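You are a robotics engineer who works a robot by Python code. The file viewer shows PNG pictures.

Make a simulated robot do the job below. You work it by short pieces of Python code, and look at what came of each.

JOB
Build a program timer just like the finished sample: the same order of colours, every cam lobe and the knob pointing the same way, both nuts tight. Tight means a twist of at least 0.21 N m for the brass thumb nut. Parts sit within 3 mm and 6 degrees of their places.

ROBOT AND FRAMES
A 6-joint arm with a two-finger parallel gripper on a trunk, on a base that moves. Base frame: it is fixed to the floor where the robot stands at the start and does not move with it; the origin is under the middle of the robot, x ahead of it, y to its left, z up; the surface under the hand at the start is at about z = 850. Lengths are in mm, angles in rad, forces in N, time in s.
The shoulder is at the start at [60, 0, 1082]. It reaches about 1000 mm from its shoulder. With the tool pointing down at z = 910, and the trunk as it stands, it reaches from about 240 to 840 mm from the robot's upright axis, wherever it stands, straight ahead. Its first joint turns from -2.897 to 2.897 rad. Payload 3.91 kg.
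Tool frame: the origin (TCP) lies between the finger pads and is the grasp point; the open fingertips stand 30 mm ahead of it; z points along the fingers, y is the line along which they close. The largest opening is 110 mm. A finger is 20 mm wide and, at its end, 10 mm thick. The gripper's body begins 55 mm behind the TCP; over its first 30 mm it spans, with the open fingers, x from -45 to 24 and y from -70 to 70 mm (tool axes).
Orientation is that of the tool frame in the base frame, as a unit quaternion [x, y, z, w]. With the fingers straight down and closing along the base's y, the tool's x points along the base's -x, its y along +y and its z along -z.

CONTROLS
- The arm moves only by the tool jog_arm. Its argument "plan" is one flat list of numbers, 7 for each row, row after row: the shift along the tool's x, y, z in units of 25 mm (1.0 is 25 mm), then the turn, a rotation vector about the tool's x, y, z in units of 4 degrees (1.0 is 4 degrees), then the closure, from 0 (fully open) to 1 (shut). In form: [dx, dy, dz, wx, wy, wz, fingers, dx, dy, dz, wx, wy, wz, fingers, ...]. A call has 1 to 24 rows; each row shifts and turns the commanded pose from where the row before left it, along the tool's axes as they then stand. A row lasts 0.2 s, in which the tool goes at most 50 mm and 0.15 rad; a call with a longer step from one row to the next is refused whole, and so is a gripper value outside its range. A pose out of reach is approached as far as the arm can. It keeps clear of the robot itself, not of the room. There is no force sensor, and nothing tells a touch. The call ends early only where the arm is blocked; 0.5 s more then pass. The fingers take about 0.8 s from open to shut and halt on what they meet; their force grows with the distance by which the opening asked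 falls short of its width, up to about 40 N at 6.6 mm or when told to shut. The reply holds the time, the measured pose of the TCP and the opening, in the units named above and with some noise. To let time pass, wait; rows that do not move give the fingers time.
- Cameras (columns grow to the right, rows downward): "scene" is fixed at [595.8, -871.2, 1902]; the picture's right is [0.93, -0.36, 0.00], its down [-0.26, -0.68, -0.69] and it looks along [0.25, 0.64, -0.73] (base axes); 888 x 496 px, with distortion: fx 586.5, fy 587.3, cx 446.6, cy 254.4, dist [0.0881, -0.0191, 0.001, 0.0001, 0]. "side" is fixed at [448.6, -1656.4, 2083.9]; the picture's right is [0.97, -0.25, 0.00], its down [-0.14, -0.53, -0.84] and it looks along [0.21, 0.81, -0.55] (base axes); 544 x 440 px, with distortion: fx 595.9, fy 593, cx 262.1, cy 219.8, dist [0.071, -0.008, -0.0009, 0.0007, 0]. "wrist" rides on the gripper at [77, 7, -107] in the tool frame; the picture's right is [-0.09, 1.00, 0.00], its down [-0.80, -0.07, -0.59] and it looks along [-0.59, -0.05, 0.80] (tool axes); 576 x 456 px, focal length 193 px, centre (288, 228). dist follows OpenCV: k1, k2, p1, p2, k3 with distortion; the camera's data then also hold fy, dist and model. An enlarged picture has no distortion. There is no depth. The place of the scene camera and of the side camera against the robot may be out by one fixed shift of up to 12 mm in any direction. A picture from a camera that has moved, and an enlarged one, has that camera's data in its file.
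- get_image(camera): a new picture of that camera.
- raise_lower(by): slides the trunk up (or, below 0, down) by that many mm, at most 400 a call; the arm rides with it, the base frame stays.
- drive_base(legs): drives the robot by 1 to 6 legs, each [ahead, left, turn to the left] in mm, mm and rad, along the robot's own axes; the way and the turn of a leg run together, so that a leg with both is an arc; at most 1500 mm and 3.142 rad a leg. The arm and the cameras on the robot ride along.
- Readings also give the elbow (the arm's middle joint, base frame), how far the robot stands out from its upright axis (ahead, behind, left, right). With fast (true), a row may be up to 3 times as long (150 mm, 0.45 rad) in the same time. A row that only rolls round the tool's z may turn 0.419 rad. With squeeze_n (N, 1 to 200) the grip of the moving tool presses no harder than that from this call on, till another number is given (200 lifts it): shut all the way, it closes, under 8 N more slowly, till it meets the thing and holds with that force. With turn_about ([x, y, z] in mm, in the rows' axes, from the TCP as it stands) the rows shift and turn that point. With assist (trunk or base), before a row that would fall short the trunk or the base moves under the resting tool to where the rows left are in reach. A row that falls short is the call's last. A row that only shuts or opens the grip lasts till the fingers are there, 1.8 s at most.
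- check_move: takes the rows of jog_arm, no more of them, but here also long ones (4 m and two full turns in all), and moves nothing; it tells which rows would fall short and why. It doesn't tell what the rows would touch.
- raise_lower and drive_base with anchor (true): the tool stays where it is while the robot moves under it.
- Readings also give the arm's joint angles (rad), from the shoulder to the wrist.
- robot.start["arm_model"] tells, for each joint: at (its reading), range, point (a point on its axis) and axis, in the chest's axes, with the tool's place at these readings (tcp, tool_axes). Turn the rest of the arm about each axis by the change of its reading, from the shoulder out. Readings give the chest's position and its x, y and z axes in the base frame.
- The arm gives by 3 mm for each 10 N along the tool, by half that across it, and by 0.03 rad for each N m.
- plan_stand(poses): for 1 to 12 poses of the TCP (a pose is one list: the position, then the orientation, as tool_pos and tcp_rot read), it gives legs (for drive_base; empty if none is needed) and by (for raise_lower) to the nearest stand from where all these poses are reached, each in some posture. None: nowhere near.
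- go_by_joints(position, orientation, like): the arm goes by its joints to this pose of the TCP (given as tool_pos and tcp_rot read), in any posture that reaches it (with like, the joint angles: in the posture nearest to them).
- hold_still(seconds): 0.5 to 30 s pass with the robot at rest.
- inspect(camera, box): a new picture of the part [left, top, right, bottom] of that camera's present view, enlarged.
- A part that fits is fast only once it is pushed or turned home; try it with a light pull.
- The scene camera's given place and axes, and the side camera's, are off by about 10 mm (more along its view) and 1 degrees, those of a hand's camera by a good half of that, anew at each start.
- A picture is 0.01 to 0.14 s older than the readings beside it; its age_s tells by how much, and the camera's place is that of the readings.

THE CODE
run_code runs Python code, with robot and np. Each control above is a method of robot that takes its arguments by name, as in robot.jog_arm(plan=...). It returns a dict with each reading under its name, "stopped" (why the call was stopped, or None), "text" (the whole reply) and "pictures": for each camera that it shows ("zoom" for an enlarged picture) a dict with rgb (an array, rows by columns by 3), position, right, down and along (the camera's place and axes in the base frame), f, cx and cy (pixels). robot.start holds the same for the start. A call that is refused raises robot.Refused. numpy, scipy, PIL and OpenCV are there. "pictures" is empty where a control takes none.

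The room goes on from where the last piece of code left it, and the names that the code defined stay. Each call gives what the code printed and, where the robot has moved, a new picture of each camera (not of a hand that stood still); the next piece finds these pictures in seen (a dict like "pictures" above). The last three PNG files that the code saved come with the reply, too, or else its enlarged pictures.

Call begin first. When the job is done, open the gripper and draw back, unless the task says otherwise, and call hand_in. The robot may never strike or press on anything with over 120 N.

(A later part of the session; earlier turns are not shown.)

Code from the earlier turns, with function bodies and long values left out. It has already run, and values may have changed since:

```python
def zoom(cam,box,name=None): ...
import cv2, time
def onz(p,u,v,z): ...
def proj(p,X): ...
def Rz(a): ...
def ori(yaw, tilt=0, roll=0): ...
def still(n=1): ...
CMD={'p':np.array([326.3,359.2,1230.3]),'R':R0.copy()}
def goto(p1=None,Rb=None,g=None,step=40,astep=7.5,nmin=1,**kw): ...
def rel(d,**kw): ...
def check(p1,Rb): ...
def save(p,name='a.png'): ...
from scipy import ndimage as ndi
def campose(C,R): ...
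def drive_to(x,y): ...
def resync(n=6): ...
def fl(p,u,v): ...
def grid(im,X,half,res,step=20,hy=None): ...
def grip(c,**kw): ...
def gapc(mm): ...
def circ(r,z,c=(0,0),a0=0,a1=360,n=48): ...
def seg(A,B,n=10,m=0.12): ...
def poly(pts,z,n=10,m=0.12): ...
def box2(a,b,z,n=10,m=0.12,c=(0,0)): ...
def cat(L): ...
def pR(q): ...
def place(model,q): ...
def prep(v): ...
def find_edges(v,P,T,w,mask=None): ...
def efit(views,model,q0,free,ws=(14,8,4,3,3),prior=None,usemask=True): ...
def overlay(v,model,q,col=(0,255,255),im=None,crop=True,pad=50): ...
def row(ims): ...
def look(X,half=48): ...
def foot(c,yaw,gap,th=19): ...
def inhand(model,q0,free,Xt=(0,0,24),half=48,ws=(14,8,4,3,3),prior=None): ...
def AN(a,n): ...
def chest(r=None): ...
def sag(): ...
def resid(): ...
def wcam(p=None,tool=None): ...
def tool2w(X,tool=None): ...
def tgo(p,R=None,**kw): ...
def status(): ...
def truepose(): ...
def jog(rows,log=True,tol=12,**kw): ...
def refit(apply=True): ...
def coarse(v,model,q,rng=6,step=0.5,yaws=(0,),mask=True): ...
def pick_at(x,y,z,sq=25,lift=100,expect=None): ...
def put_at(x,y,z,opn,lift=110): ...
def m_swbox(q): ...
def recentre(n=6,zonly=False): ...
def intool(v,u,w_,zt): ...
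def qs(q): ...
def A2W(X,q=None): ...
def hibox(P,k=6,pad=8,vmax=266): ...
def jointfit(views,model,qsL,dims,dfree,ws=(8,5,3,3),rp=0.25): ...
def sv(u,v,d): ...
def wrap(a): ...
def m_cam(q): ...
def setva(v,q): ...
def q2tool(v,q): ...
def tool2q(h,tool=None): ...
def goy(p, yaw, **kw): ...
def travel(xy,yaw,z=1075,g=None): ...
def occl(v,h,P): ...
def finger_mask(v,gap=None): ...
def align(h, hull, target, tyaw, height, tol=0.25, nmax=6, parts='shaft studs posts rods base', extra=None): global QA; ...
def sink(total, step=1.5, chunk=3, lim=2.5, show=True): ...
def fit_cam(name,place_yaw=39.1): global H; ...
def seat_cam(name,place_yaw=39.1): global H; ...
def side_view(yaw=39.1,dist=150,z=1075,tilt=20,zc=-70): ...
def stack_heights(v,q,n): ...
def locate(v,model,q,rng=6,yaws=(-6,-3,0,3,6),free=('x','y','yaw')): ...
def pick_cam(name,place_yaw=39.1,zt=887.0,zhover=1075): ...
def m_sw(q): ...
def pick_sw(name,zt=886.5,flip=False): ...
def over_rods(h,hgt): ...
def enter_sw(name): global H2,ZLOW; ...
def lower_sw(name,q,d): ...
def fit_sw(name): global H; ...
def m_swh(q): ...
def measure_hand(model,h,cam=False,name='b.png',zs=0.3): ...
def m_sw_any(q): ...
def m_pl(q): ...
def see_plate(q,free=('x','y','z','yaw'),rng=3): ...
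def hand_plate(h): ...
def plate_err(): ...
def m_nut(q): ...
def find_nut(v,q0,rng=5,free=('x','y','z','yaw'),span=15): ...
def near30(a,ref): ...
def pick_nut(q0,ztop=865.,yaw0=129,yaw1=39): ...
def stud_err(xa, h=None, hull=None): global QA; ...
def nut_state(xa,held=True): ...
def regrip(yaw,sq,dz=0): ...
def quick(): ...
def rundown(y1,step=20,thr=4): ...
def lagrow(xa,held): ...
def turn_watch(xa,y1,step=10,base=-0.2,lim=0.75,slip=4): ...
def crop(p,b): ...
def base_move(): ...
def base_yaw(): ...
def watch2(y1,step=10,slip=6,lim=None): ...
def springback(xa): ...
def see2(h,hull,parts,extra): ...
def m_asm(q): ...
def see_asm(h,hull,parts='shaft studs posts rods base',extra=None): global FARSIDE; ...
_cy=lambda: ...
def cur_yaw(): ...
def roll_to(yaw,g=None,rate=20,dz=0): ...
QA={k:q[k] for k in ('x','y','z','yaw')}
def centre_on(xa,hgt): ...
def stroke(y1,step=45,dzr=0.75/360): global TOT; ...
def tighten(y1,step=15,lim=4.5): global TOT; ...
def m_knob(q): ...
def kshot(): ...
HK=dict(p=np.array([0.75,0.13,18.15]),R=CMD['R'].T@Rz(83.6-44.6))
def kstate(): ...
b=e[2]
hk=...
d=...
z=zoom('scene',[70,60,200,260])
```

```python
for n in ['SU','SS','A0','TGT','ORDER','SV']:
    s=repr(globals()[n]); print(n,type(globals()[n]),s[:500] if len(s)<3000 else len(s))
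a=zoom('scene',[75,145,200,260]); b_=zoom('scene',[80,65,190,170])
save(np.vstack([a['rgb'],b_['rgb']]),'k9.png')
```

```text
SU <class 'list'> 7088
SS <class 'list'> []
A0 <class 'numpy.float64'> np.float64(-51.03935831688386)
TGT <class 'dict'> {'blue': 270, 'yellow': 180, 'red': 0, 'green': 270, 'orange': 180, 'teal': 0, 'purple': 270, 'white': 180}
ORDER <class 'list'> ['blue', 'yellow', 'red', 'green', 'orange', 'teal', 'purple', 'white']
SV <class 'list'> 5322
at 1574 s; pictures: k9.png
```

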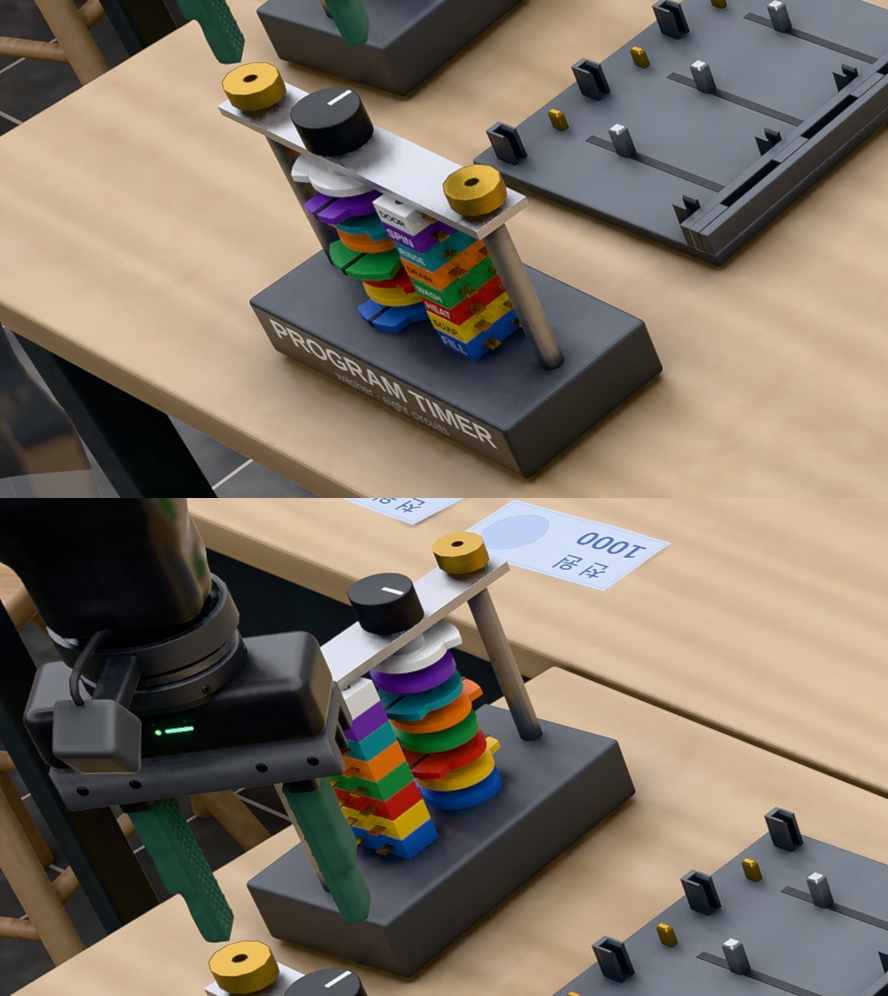

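```python
S=seen['scene']
m=onz(S,109.5,170.5,1025.5); s=onz(S,123.5,86.5,1025.5); print(m,s,QA)
SP=s-m+np.array([QA['x'],QA['y'],m[2]]); print(SP)
goto([*CMD['p'][:2],1130]); 
pm=np.array([QA['x'],QA['y'],1090])+Rz(219)@np.array([-140,0,0])
goy([*pm[:2],1130],219); goto(pm,ori(219,20)); still(); status()
def asm_pts(q): return A2W(np.array([[x,y,z] for x in(-85,130) for y in(-50,50) for z in(12,-165)]),q)
VM=hibox(asm_pts(QA),k=4); 
ps=np.array([SP[0],SP[1],1090])+Rz(129)@np.array([-140,0,0]); print(ps)
print(check(np.array([*ps[:2],1100]),ori(129,20)))
save(VM,'f1.png')
```

```text
[ 270.75  433.87 1025.5 ] [ 310.08  805.81 1025.5 ] {'x': np.float64(318.260618528401), 'y': np.float64(389.94493158217625), 'z': np.float64(1017.2661083246128), 'yaw': np.float64(-50.79921770289442)}
[ 357.59  761.88 1025.5 ]
t 1580.9 true [ 427.06  478.05 1090.  ] [-141.   20.   -0.] sag [0. 0. 0.] res [-0.26 -0.15 -0.9 ] gap 48.2 q7 -2.506
[ 445.7   653.08 1090.  ]
would fall short: row 7 (row 7: joint 3 at its end (1 is at the shoulder); short by 8.0 mm and 0.052 rad; no clear posture reaches the last pose from here; it does with the base 71.0 mm ahead and 71.0 to the left; it does with the tool turned by [0.314, -0.384, -0.175] rad about the base axes; with assist the robot looks for a place from which the rows are in reach)
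at 1581 s; pictures: scene, wrist, side, f1.png
```

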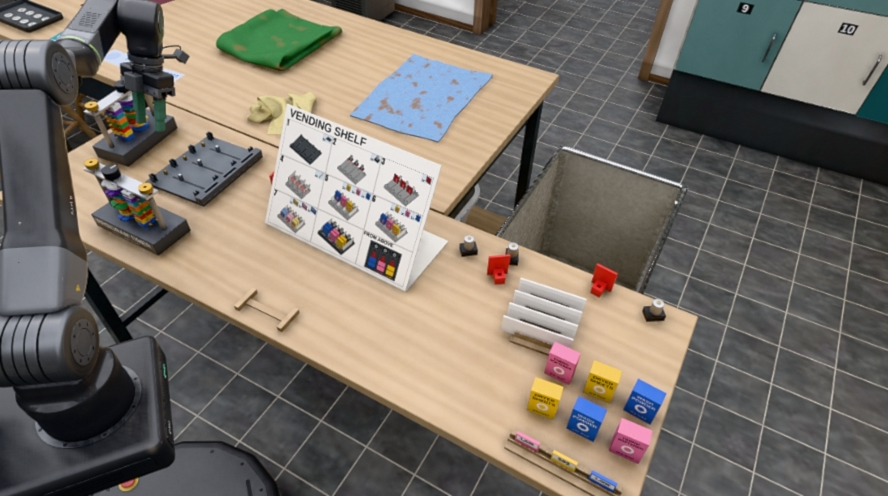

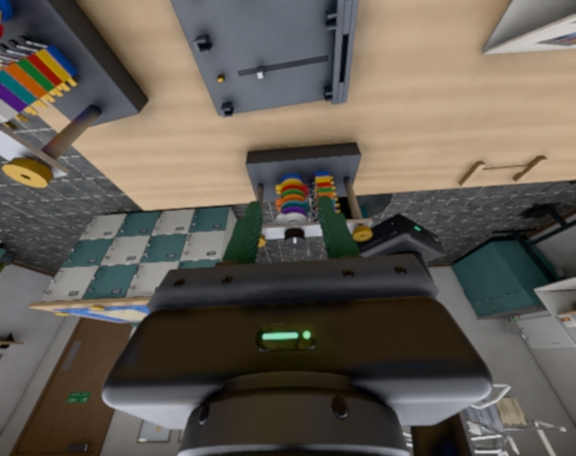

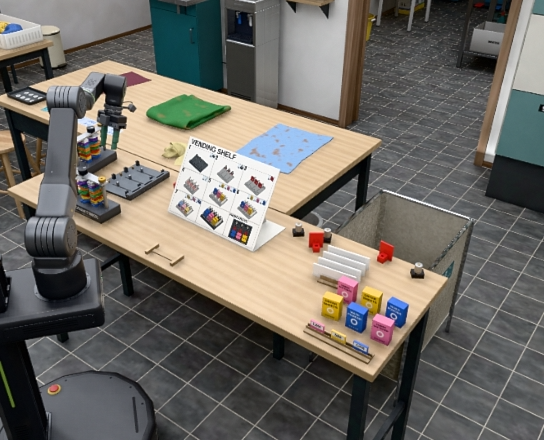

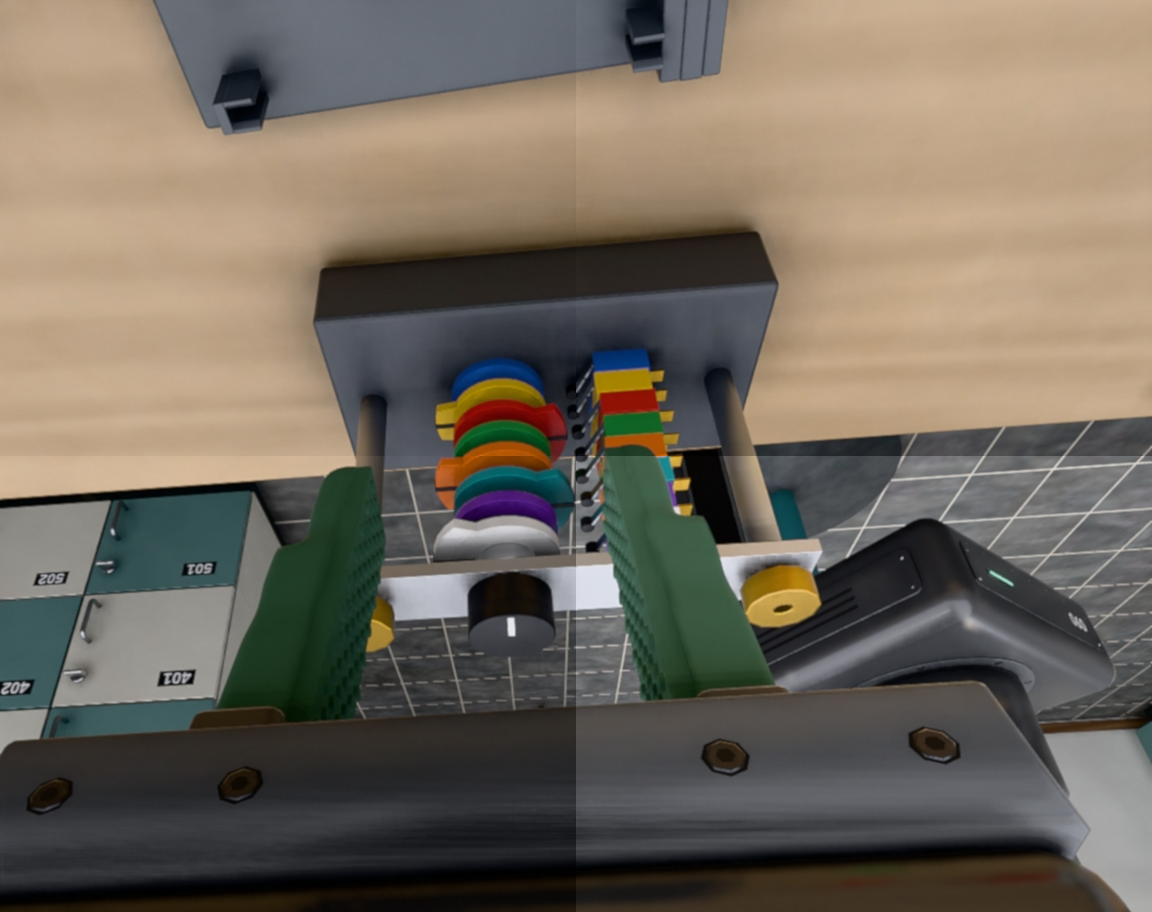

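```python
grip(0)
still(); VM=hibox(asm_pts(QA),k=6)
goto([*CMD['p'][:2],1110],ori(219,0)); 
tp=np.array([470,560,1085.]); goy([440,500,1110],125)
print(check(tp,ori(122,20)))
goto(tp,ori(122,20)); still(); status()
QS=dict(x=SP[0],y=SP[1],z=1017.3,yaw=-141.)
VS=hibox(asm_pts(QS),k=6)
def cropq(v,q):
    uv=proj(v,asm_pts(q)); l,t=np.maximum(uv.min(0)-10,0).astype(int); r_,b_=(uv.max(0)+10).astype(int); im=v['rgb'][t:b_,l:r_][::-1,::-1]
    return cv2.resize(np.ascontiguousarray(im),None,fx=700/im.shape[0],fy=700/im.shape[0],interpolation=cv2.INTER_CUBIC)
save(row([cropq(VM,QA),cropq(VS,QS)]),'f2.png')
```

```text
every row is in reach
t 1588.3 true [ 470.  560. 1085.] [122.  20.   0.] sag [0. 0. 0.] res [-2.3  1.6 -0.2] gap 109.7 q7 -0.925
at 1588 s; pictures: scene, wrist, side, f2.png
```

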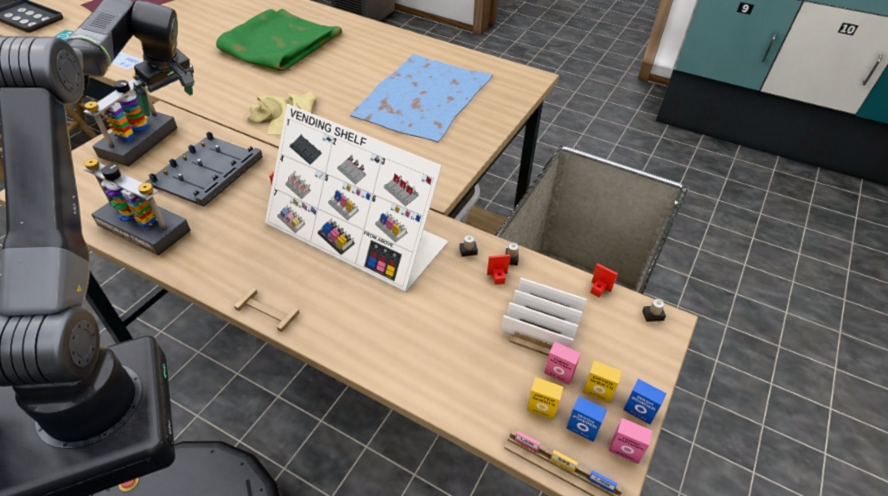

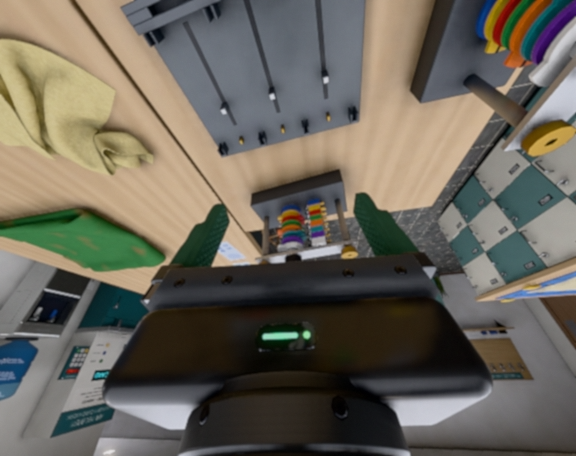

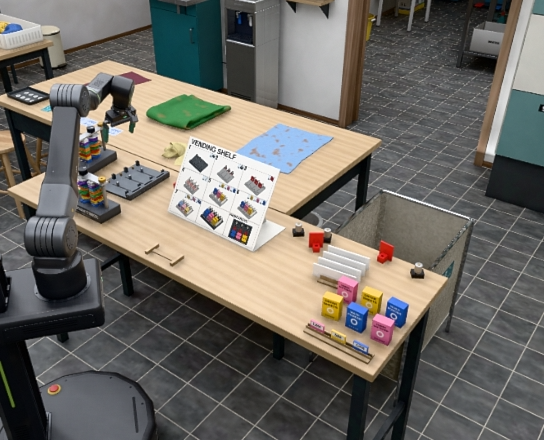

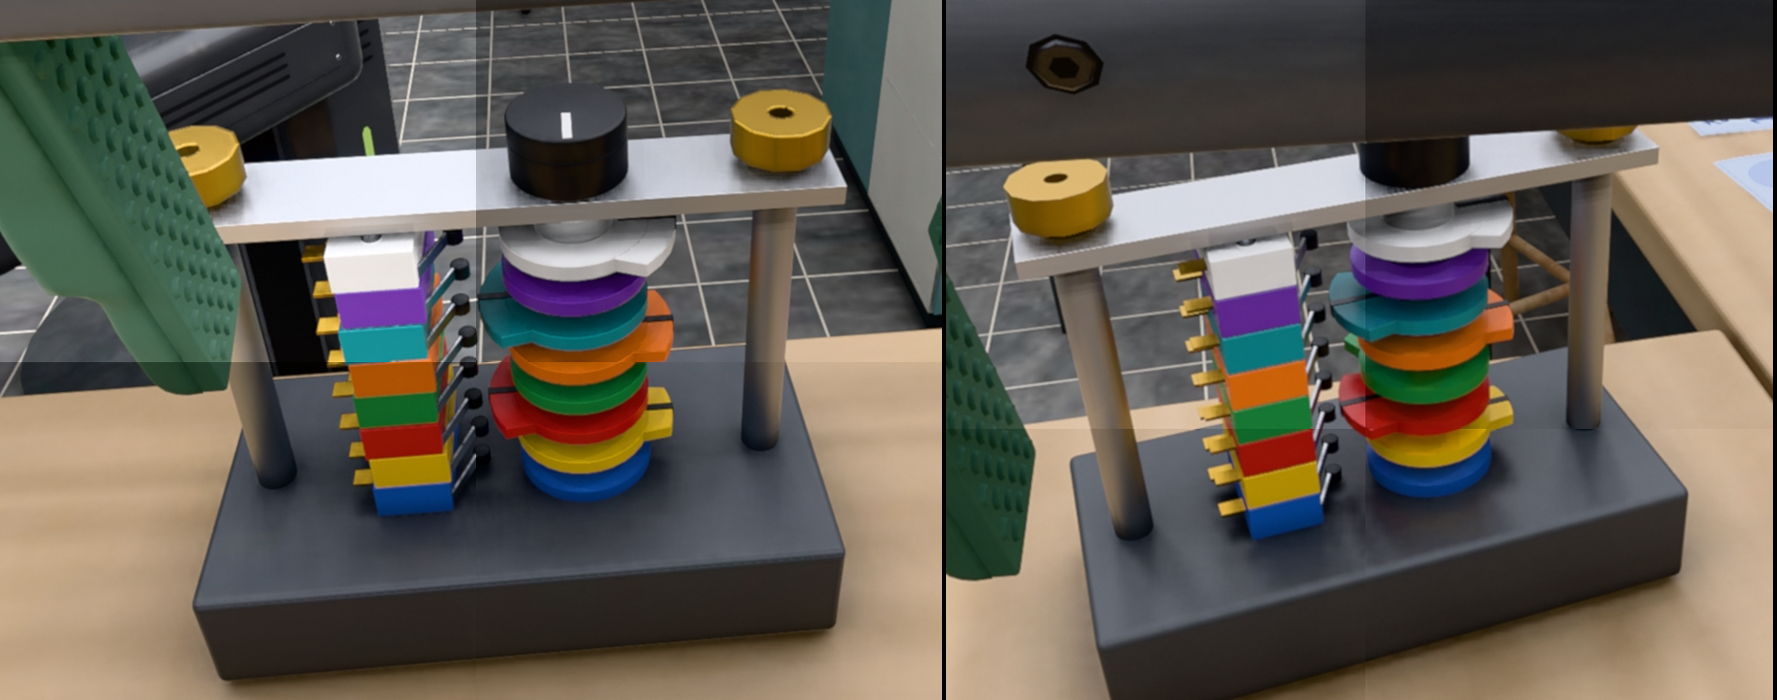

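```python
goto([470,520,1130],ori(122,0)); goy([470,260,1170],90); still(2); status()
ims=[]
for nm,bx in (('mine',[80,150,160,200]),('sample',[82,66,162,116])):
    z=zoom('scene',bx); im=z['rgb']; ims.append(im)
    hsv=cv2.cvtColor(im,cv2.COLOR_RGB2HSV)
    kc=proj(z,m if nm=='mine' else s)
    yy,xx=np.mgrid[:im.shape[0],:im.shape[1]]
    mk=(im.min(2)>150)&(((xx-kc[0])/62)**2+((yy-kc[1])/32)**2<1)
    lab,n_=ndi.label(mk); cands=[np.argwhere(lab==i+1) for i in range(n_)]; cands=[c_ for c_ in cands if len(c_)>60]
    c_=min(cands,key=lambda c_:np.hypot(c_[:,1].mean()-kc[0],c_[:,0].mean()-kc[1]))
    W=np.array([onz(z,u+.5,v_+.5,1025.5)[:2] for v_,u in c_]); ax=np.linalg.svd(W-W.mean(0))[2][0]
    if ax@(W.mean(0)-(m if nm=='mine' else s)[:2])<0: ax=-ax
    gold=(hsv[...,0]>15)&(hsv[...,0]<28)&(hsv[...,1]>150); gold=ndi.binary_opening(ndi.binary_fill_holes(gold),iterations=8); lab,n_=ndi.label(gold)
    G=sorted([np.argwhere(lab==i+1) for i in range(n_)],key=len)[-2:]; N=[onz(z,g_[:,1].mean(),g_[:,0].mean(),1014)[:2] for g_ in G]
    K=(m if nm=='mine' else s)[:2]; N.sort(key=lambda p:np.linalg.norm(p-K)); dx=N[1]-N[0]
    print(nm,'nut span',np.linalg.norm(dx).round(1),'axis',np.degrees(np.arctan2(dx[1],dx[0])).round(1),'mark vs axis',round(wrap(np.degrees(np.arctan2(ax[1],ax[0])-np.arctan2(dx[1],dx[0]))),1))
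save(np.vstack(ims),'f3.png')
```

```text
t 1592.1 true [ 470.  260. 1170.] [90. -0.  0.] sag [0. 0. 0.] res [ 0.9  2.9 -1.6] gap 109.7 q7 -0.415
mine nut span 175.1 axis -51.2 mark vs axis 81.2
sample nut span 52.0 axis 129.0 mark vs axis 8.3
at 1592 s; pictures: scene, wrist, side, f3.png
```

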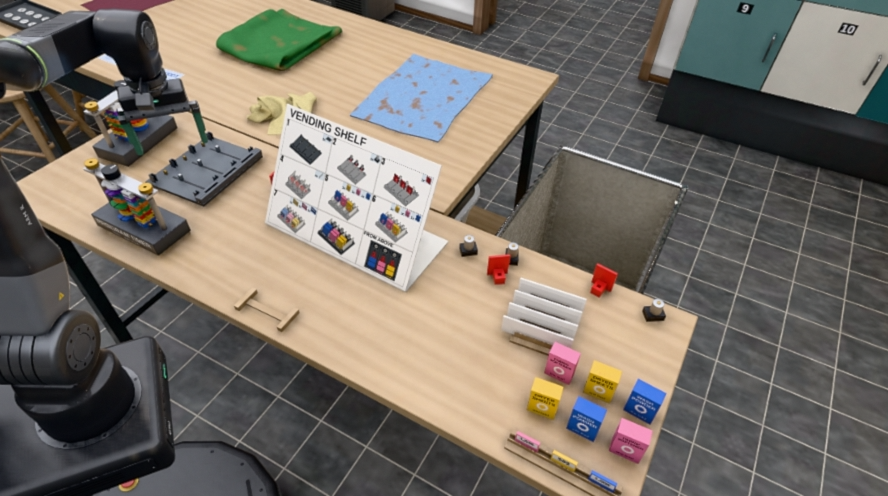

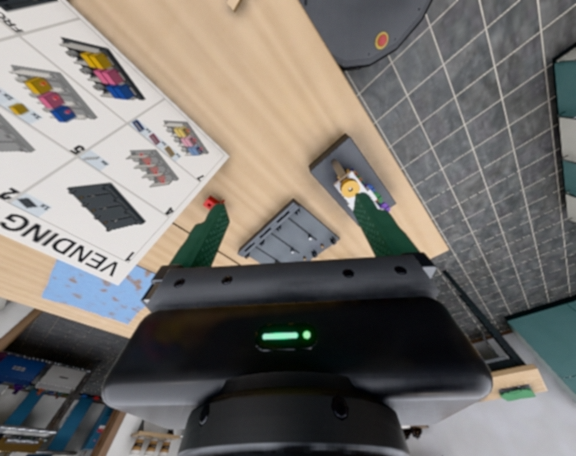

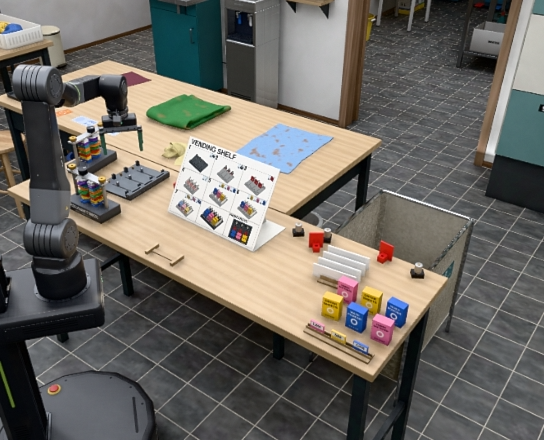

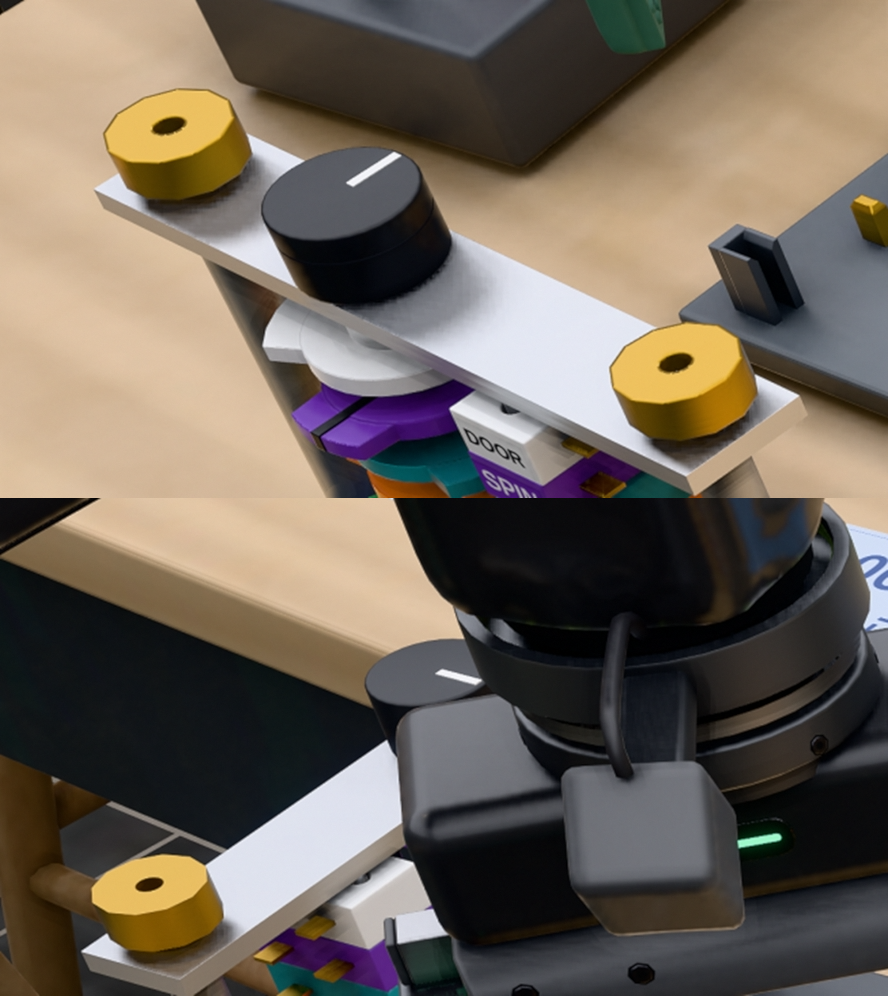

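```python
goy([560,60,1200],40); still(2); status()
ims=[]
for nm,bx in (('mine',[80,150,160,200]),('sample',[82,66,162,116])):
    z=zoom('scene',bx); im=z['rgb']; ims.append(im)
    hsv=cv2.cvtColor(im,cv2.COLOR_RGB2HSV); K=(m if nm=='mine' else s); kc=proj(z,K)
    lab,n_=ndi.label(im.min(2)>160); cands=[np.argwhere(lab==i+1) for i in range(n_)]; cands=[c_ for c_ in cands if 150<len(c_)<1200]
    c_=min(cands,key=lambda c_:np.hypot(c_[:,1].mean()-kc[0],c_[:,0].mean()-kc[1]))
    W=np.array([onz(z,u+.5,v_+.5,1025.5)[:2] for v_,u in c_]); ax=np.linalg.svd(W-W.mean(0))[2][0]
    if ax@(W.mean(0)-K[:2])<0: ax=-ax
    gold=(hsv[...,0]>15)&(hsv[...,0]<28)&(hsv[...,1]>150); gold=ndi.binary_opening(ndi.binary_fill_holes(gold),iterations=8); lab,n_=ndi.label(gold)
    G=sorted([np.argwhere(lab==i+1) for i in range(n_)],key=len)[-2:]; N=[onz(z,g_[:,1].mean(),g_[:,0].mean(),1014)[:2] for g_ in G]
    N.sort(key=lambda p:np.linalg.norm(p-K[:2])); dx=N[1]-N[0]
    print(nm,len(c_),'nut span',np.linalg.norm(dx).round(1),'axis',np.degrees(np.arctan2(dx[1],dx[0])).round(1),'mark vs axis',round(wrap(np.degrees(np.arctan2(ax[1],ax[0])-np.arctan2(dx[1],dx[0]))),1))
save(np.vstack(ims),'f4.png')
```

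```text
t 1594.9 true [ 560.   60. 1200.] [40. -0.  0.] sag [0. 0. 0.] res [0.4 0.5 0.8] gap 109.7 q7 -0.009
mine 452 nut span 175.5 axis -51.3 mark vs axis 89.1
sample 472 nut span 30.3 axis -163.5 mark vs axis 92.7
at 1595 s; pictures: scene, wrist, side, f4.png
```

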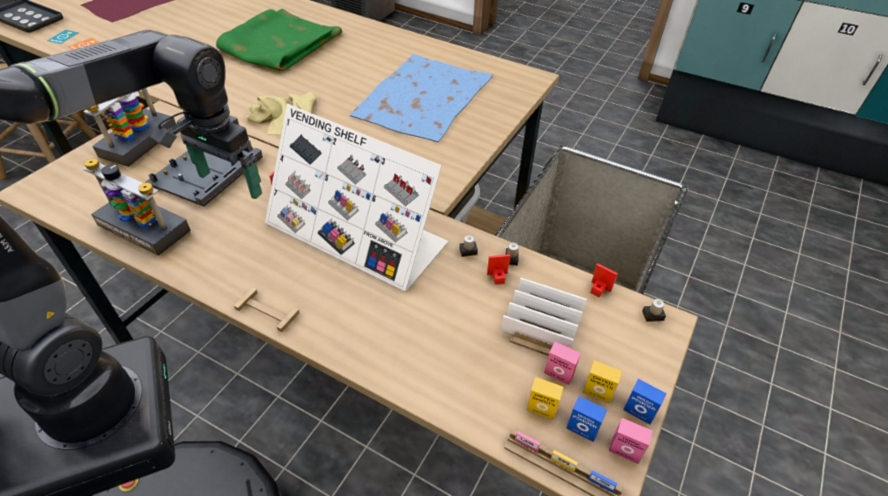

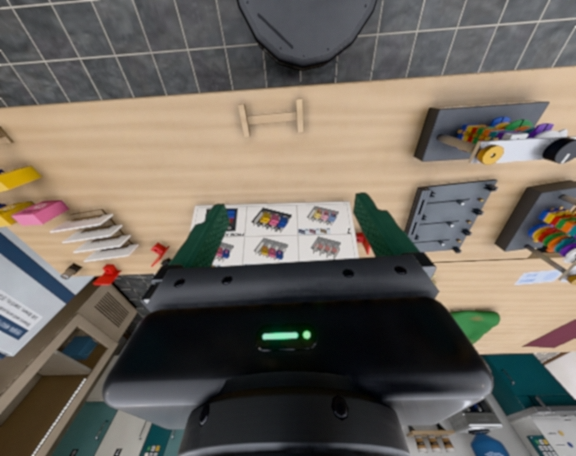

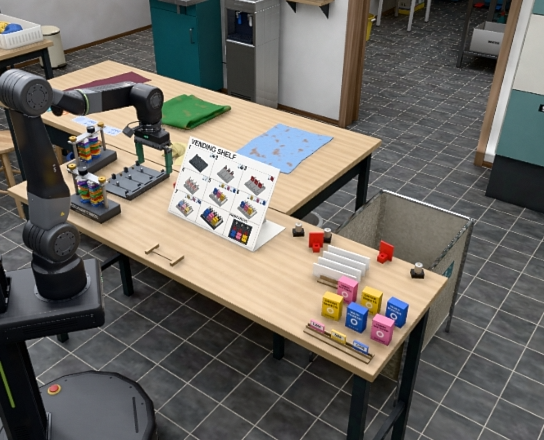

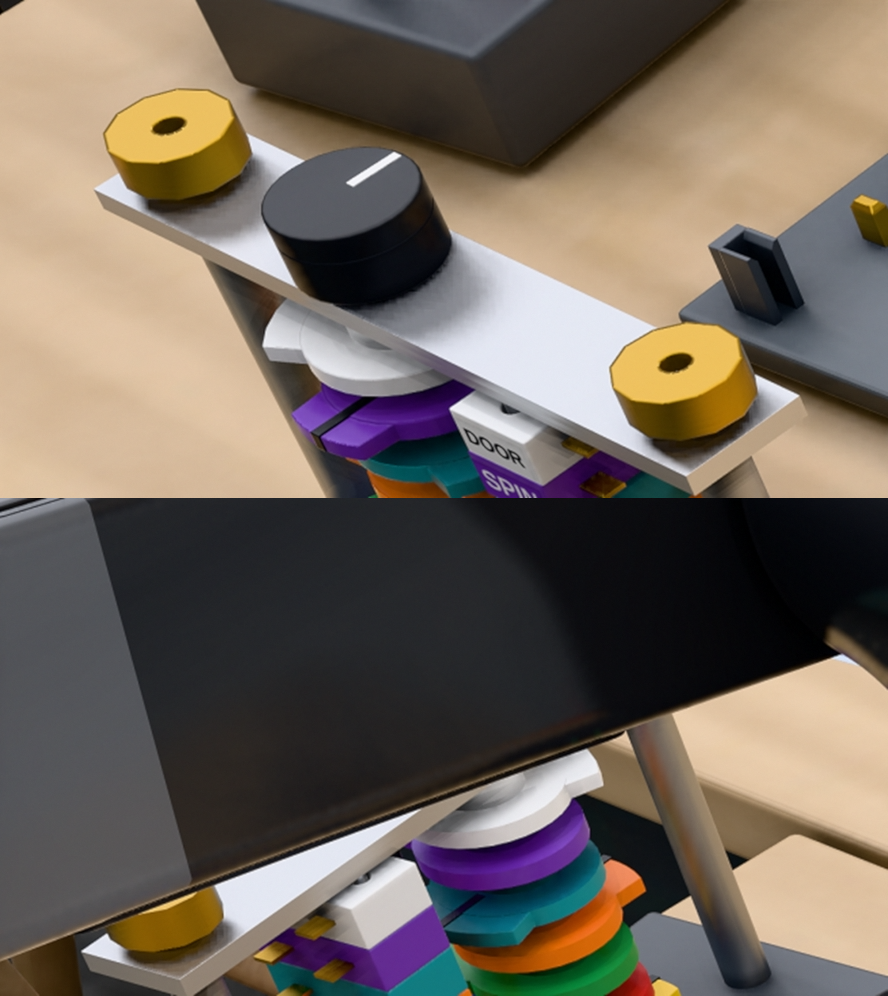

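```python
goy([540,-20,1330],30); still(2); status()
ims=[]
for nm,bx in (('mine',[80,150,160,200]),('sample',[82,66,162,116])):
    z=zoom('scene',bx); im=z['rgb']; ims.append(im)
    hsv=cv2.cvtColor(im,cv2.COLOR_RGB2HSV); K=(m if nm=='mine' else s); kc=proj(z,K)
    lab,n_=ndi.label(im.min(2)>160); cands=[np.argwhere(lab==i+1) for i in range(n_)]; cands=[c_ for c_ in cands if 150<len(c_)<1200]
    c_=min(cands,key=lambda c_:np.hypot(c_[:,1].mean()-kc[0],c_[:,0].mean()-kc[1]))
    W=np.array([onz(z,u+.5,v_+.5,1025.5)[:2] for v_,u in c_]); ax=np.linalg.svd(W-W.mean(0))[2][0]
    if ax@(W.mean(0)-K[:2])<0: ax=-ax
    gold=(hsv[...,0]>15)&(hsv[...,0]<28)&(hsv[...,1]>150); gold=ndi.binary_opening(ndi.binary_fill_holes(gold),iterations=8); lab,n_=ndi.label(gold)
    G=sorted([np.argwhere(lab==i+1) for i in range(n_)],key=len)[-2:]; N=[onz(z,g_[:,1].mean(),g_[:,0].mean(),1014)[:2] for g_ in G]
    N.sort(key=lambda p:np.linalg.norm(p-K[:2])); dx=N[1]-N[0]
    print(nm,len(c_),'nut span',np.linalg.norm(dx).round(1),'axis',np.degrees(np.arctan2(dx[1],dx[0])).round(1),'mark vs axis',round(wrap(np.degrees(np.arctan2(ax[1],ax[0])-np.arctan2(dx[1],dx[0]))),1))
save(np.vstack(ims),'f5.png')
```

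```text
t 1597.5 true [ 540.  -20. 1330.] [30. -0.  0.] sag [0. 0. 0.] res [ 0.  -1.9  0.6] gap 109.7 q7 0.0
mine 456 nut span 174.9 axis -51.2 mark vs axis 89.0
sample 434 nut span 52.0 axis 129.1 mark vs axis -104.1
at 1598 s; pictures: scene, wrist, side, f5.png
```

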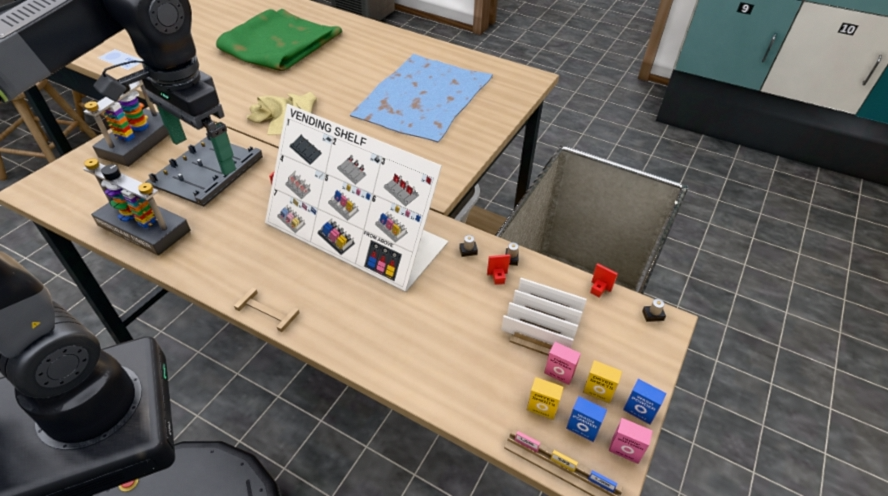

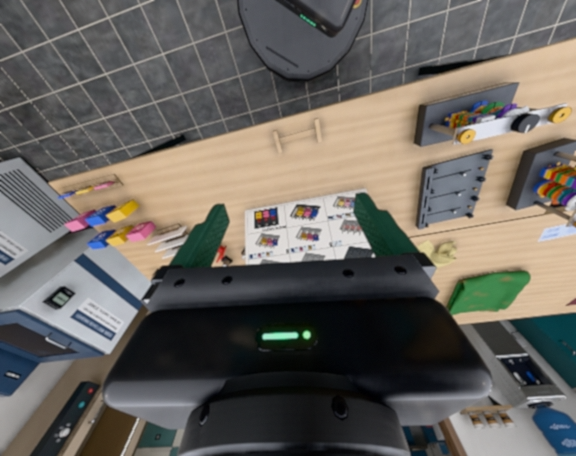

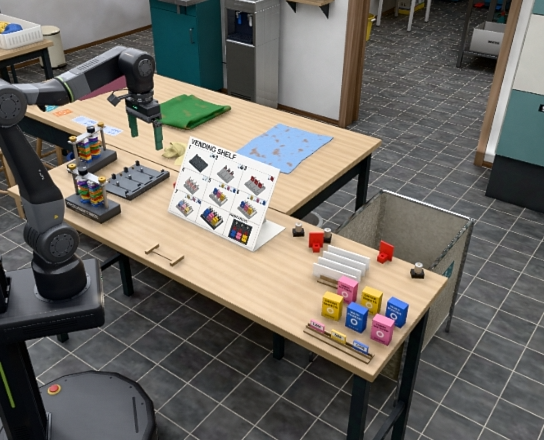

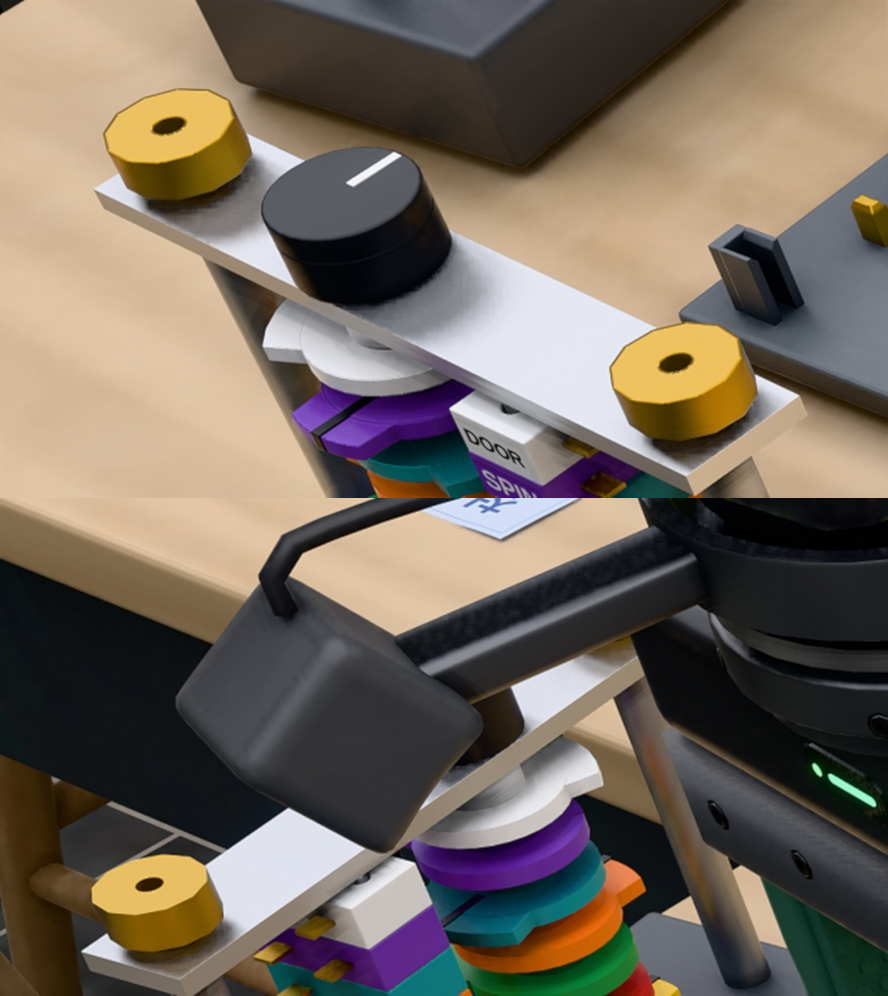

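```python
near=onz(z,148,884-498,1021.5); far=onz(b_,457,544-498,1021.5); dx=near-far
im=b_['rgb']; lab,n_=ndi.label(im.min(2)>160); cands=[np.argwhere(lab==i+1) for i in range(n_)]; cands=[c_ for c_ in cands if 30<len(c_)<600]
c_=min(cands,key=lambda c_:np.hypot(c_[:,1].mean()-394,c_[:,0].mean()-93)); W=np.array([onz(b_,u+.5,v_+.5,1025.5)[:2] for v_,u in c_]); ax=np.linalg.svd(W-W.mean(0))[2][0]
K=onz(b_,382,588-498,1025.5)
if ax@(W.mean(0)-K[:2])<0: ax=-ax
print('sample: nut span',np.linalg.norm(dx).round(1),'knob to far nut',np.linalg.norm((far-K)[:2]).round(1),'axis',np.degrees(np.arctan2(dx[1],dx[0])).round(1),'mark vs axis',round(wrap(np.degrees(np.arctan2(ax[1],ax[0])-np.arctan2(dx[1],dx[0]))),1),len(c_))
s0=robot.start['pictures']['scene']['rgb']; save(np.vstack([s0,seen['scene']['rgb']]),'f6.png')
```

```text
sample: nut span 169.6 knob to far nut 60.5 axis -133.5 mark vs axis 87.9 75
at 1598 s; pictures: f6.png
```

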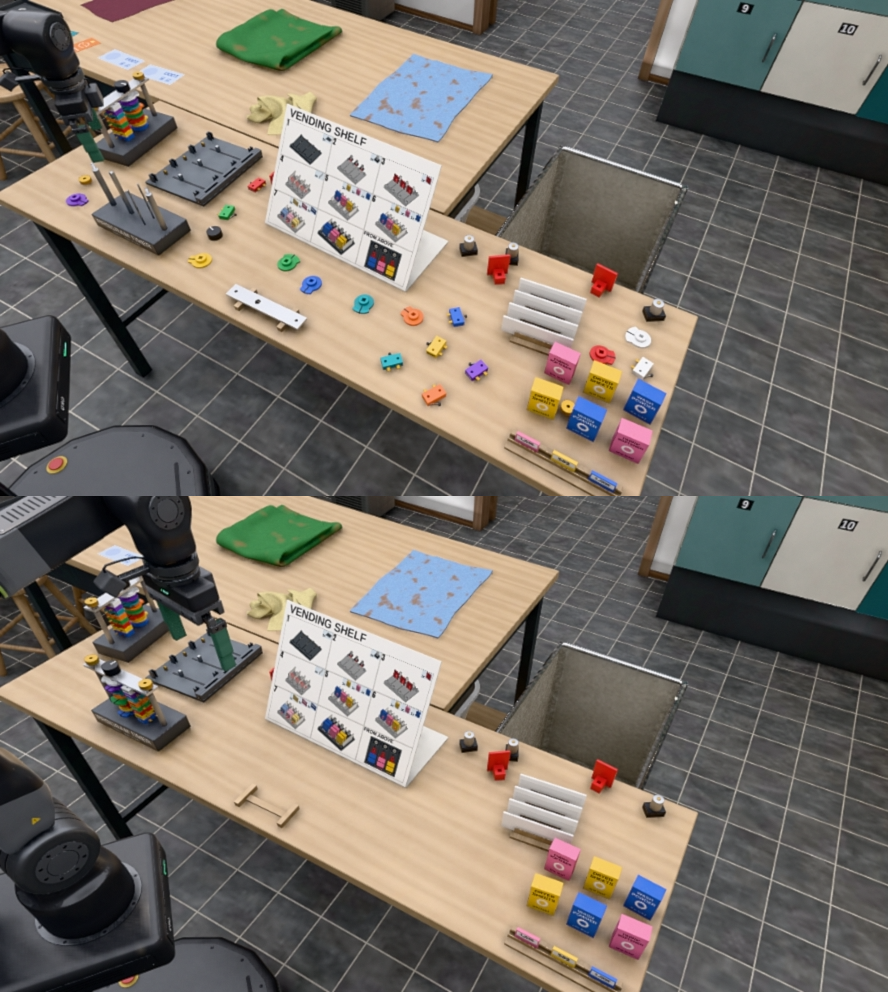

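Request:
hand_in()

```text
Handed in.
```

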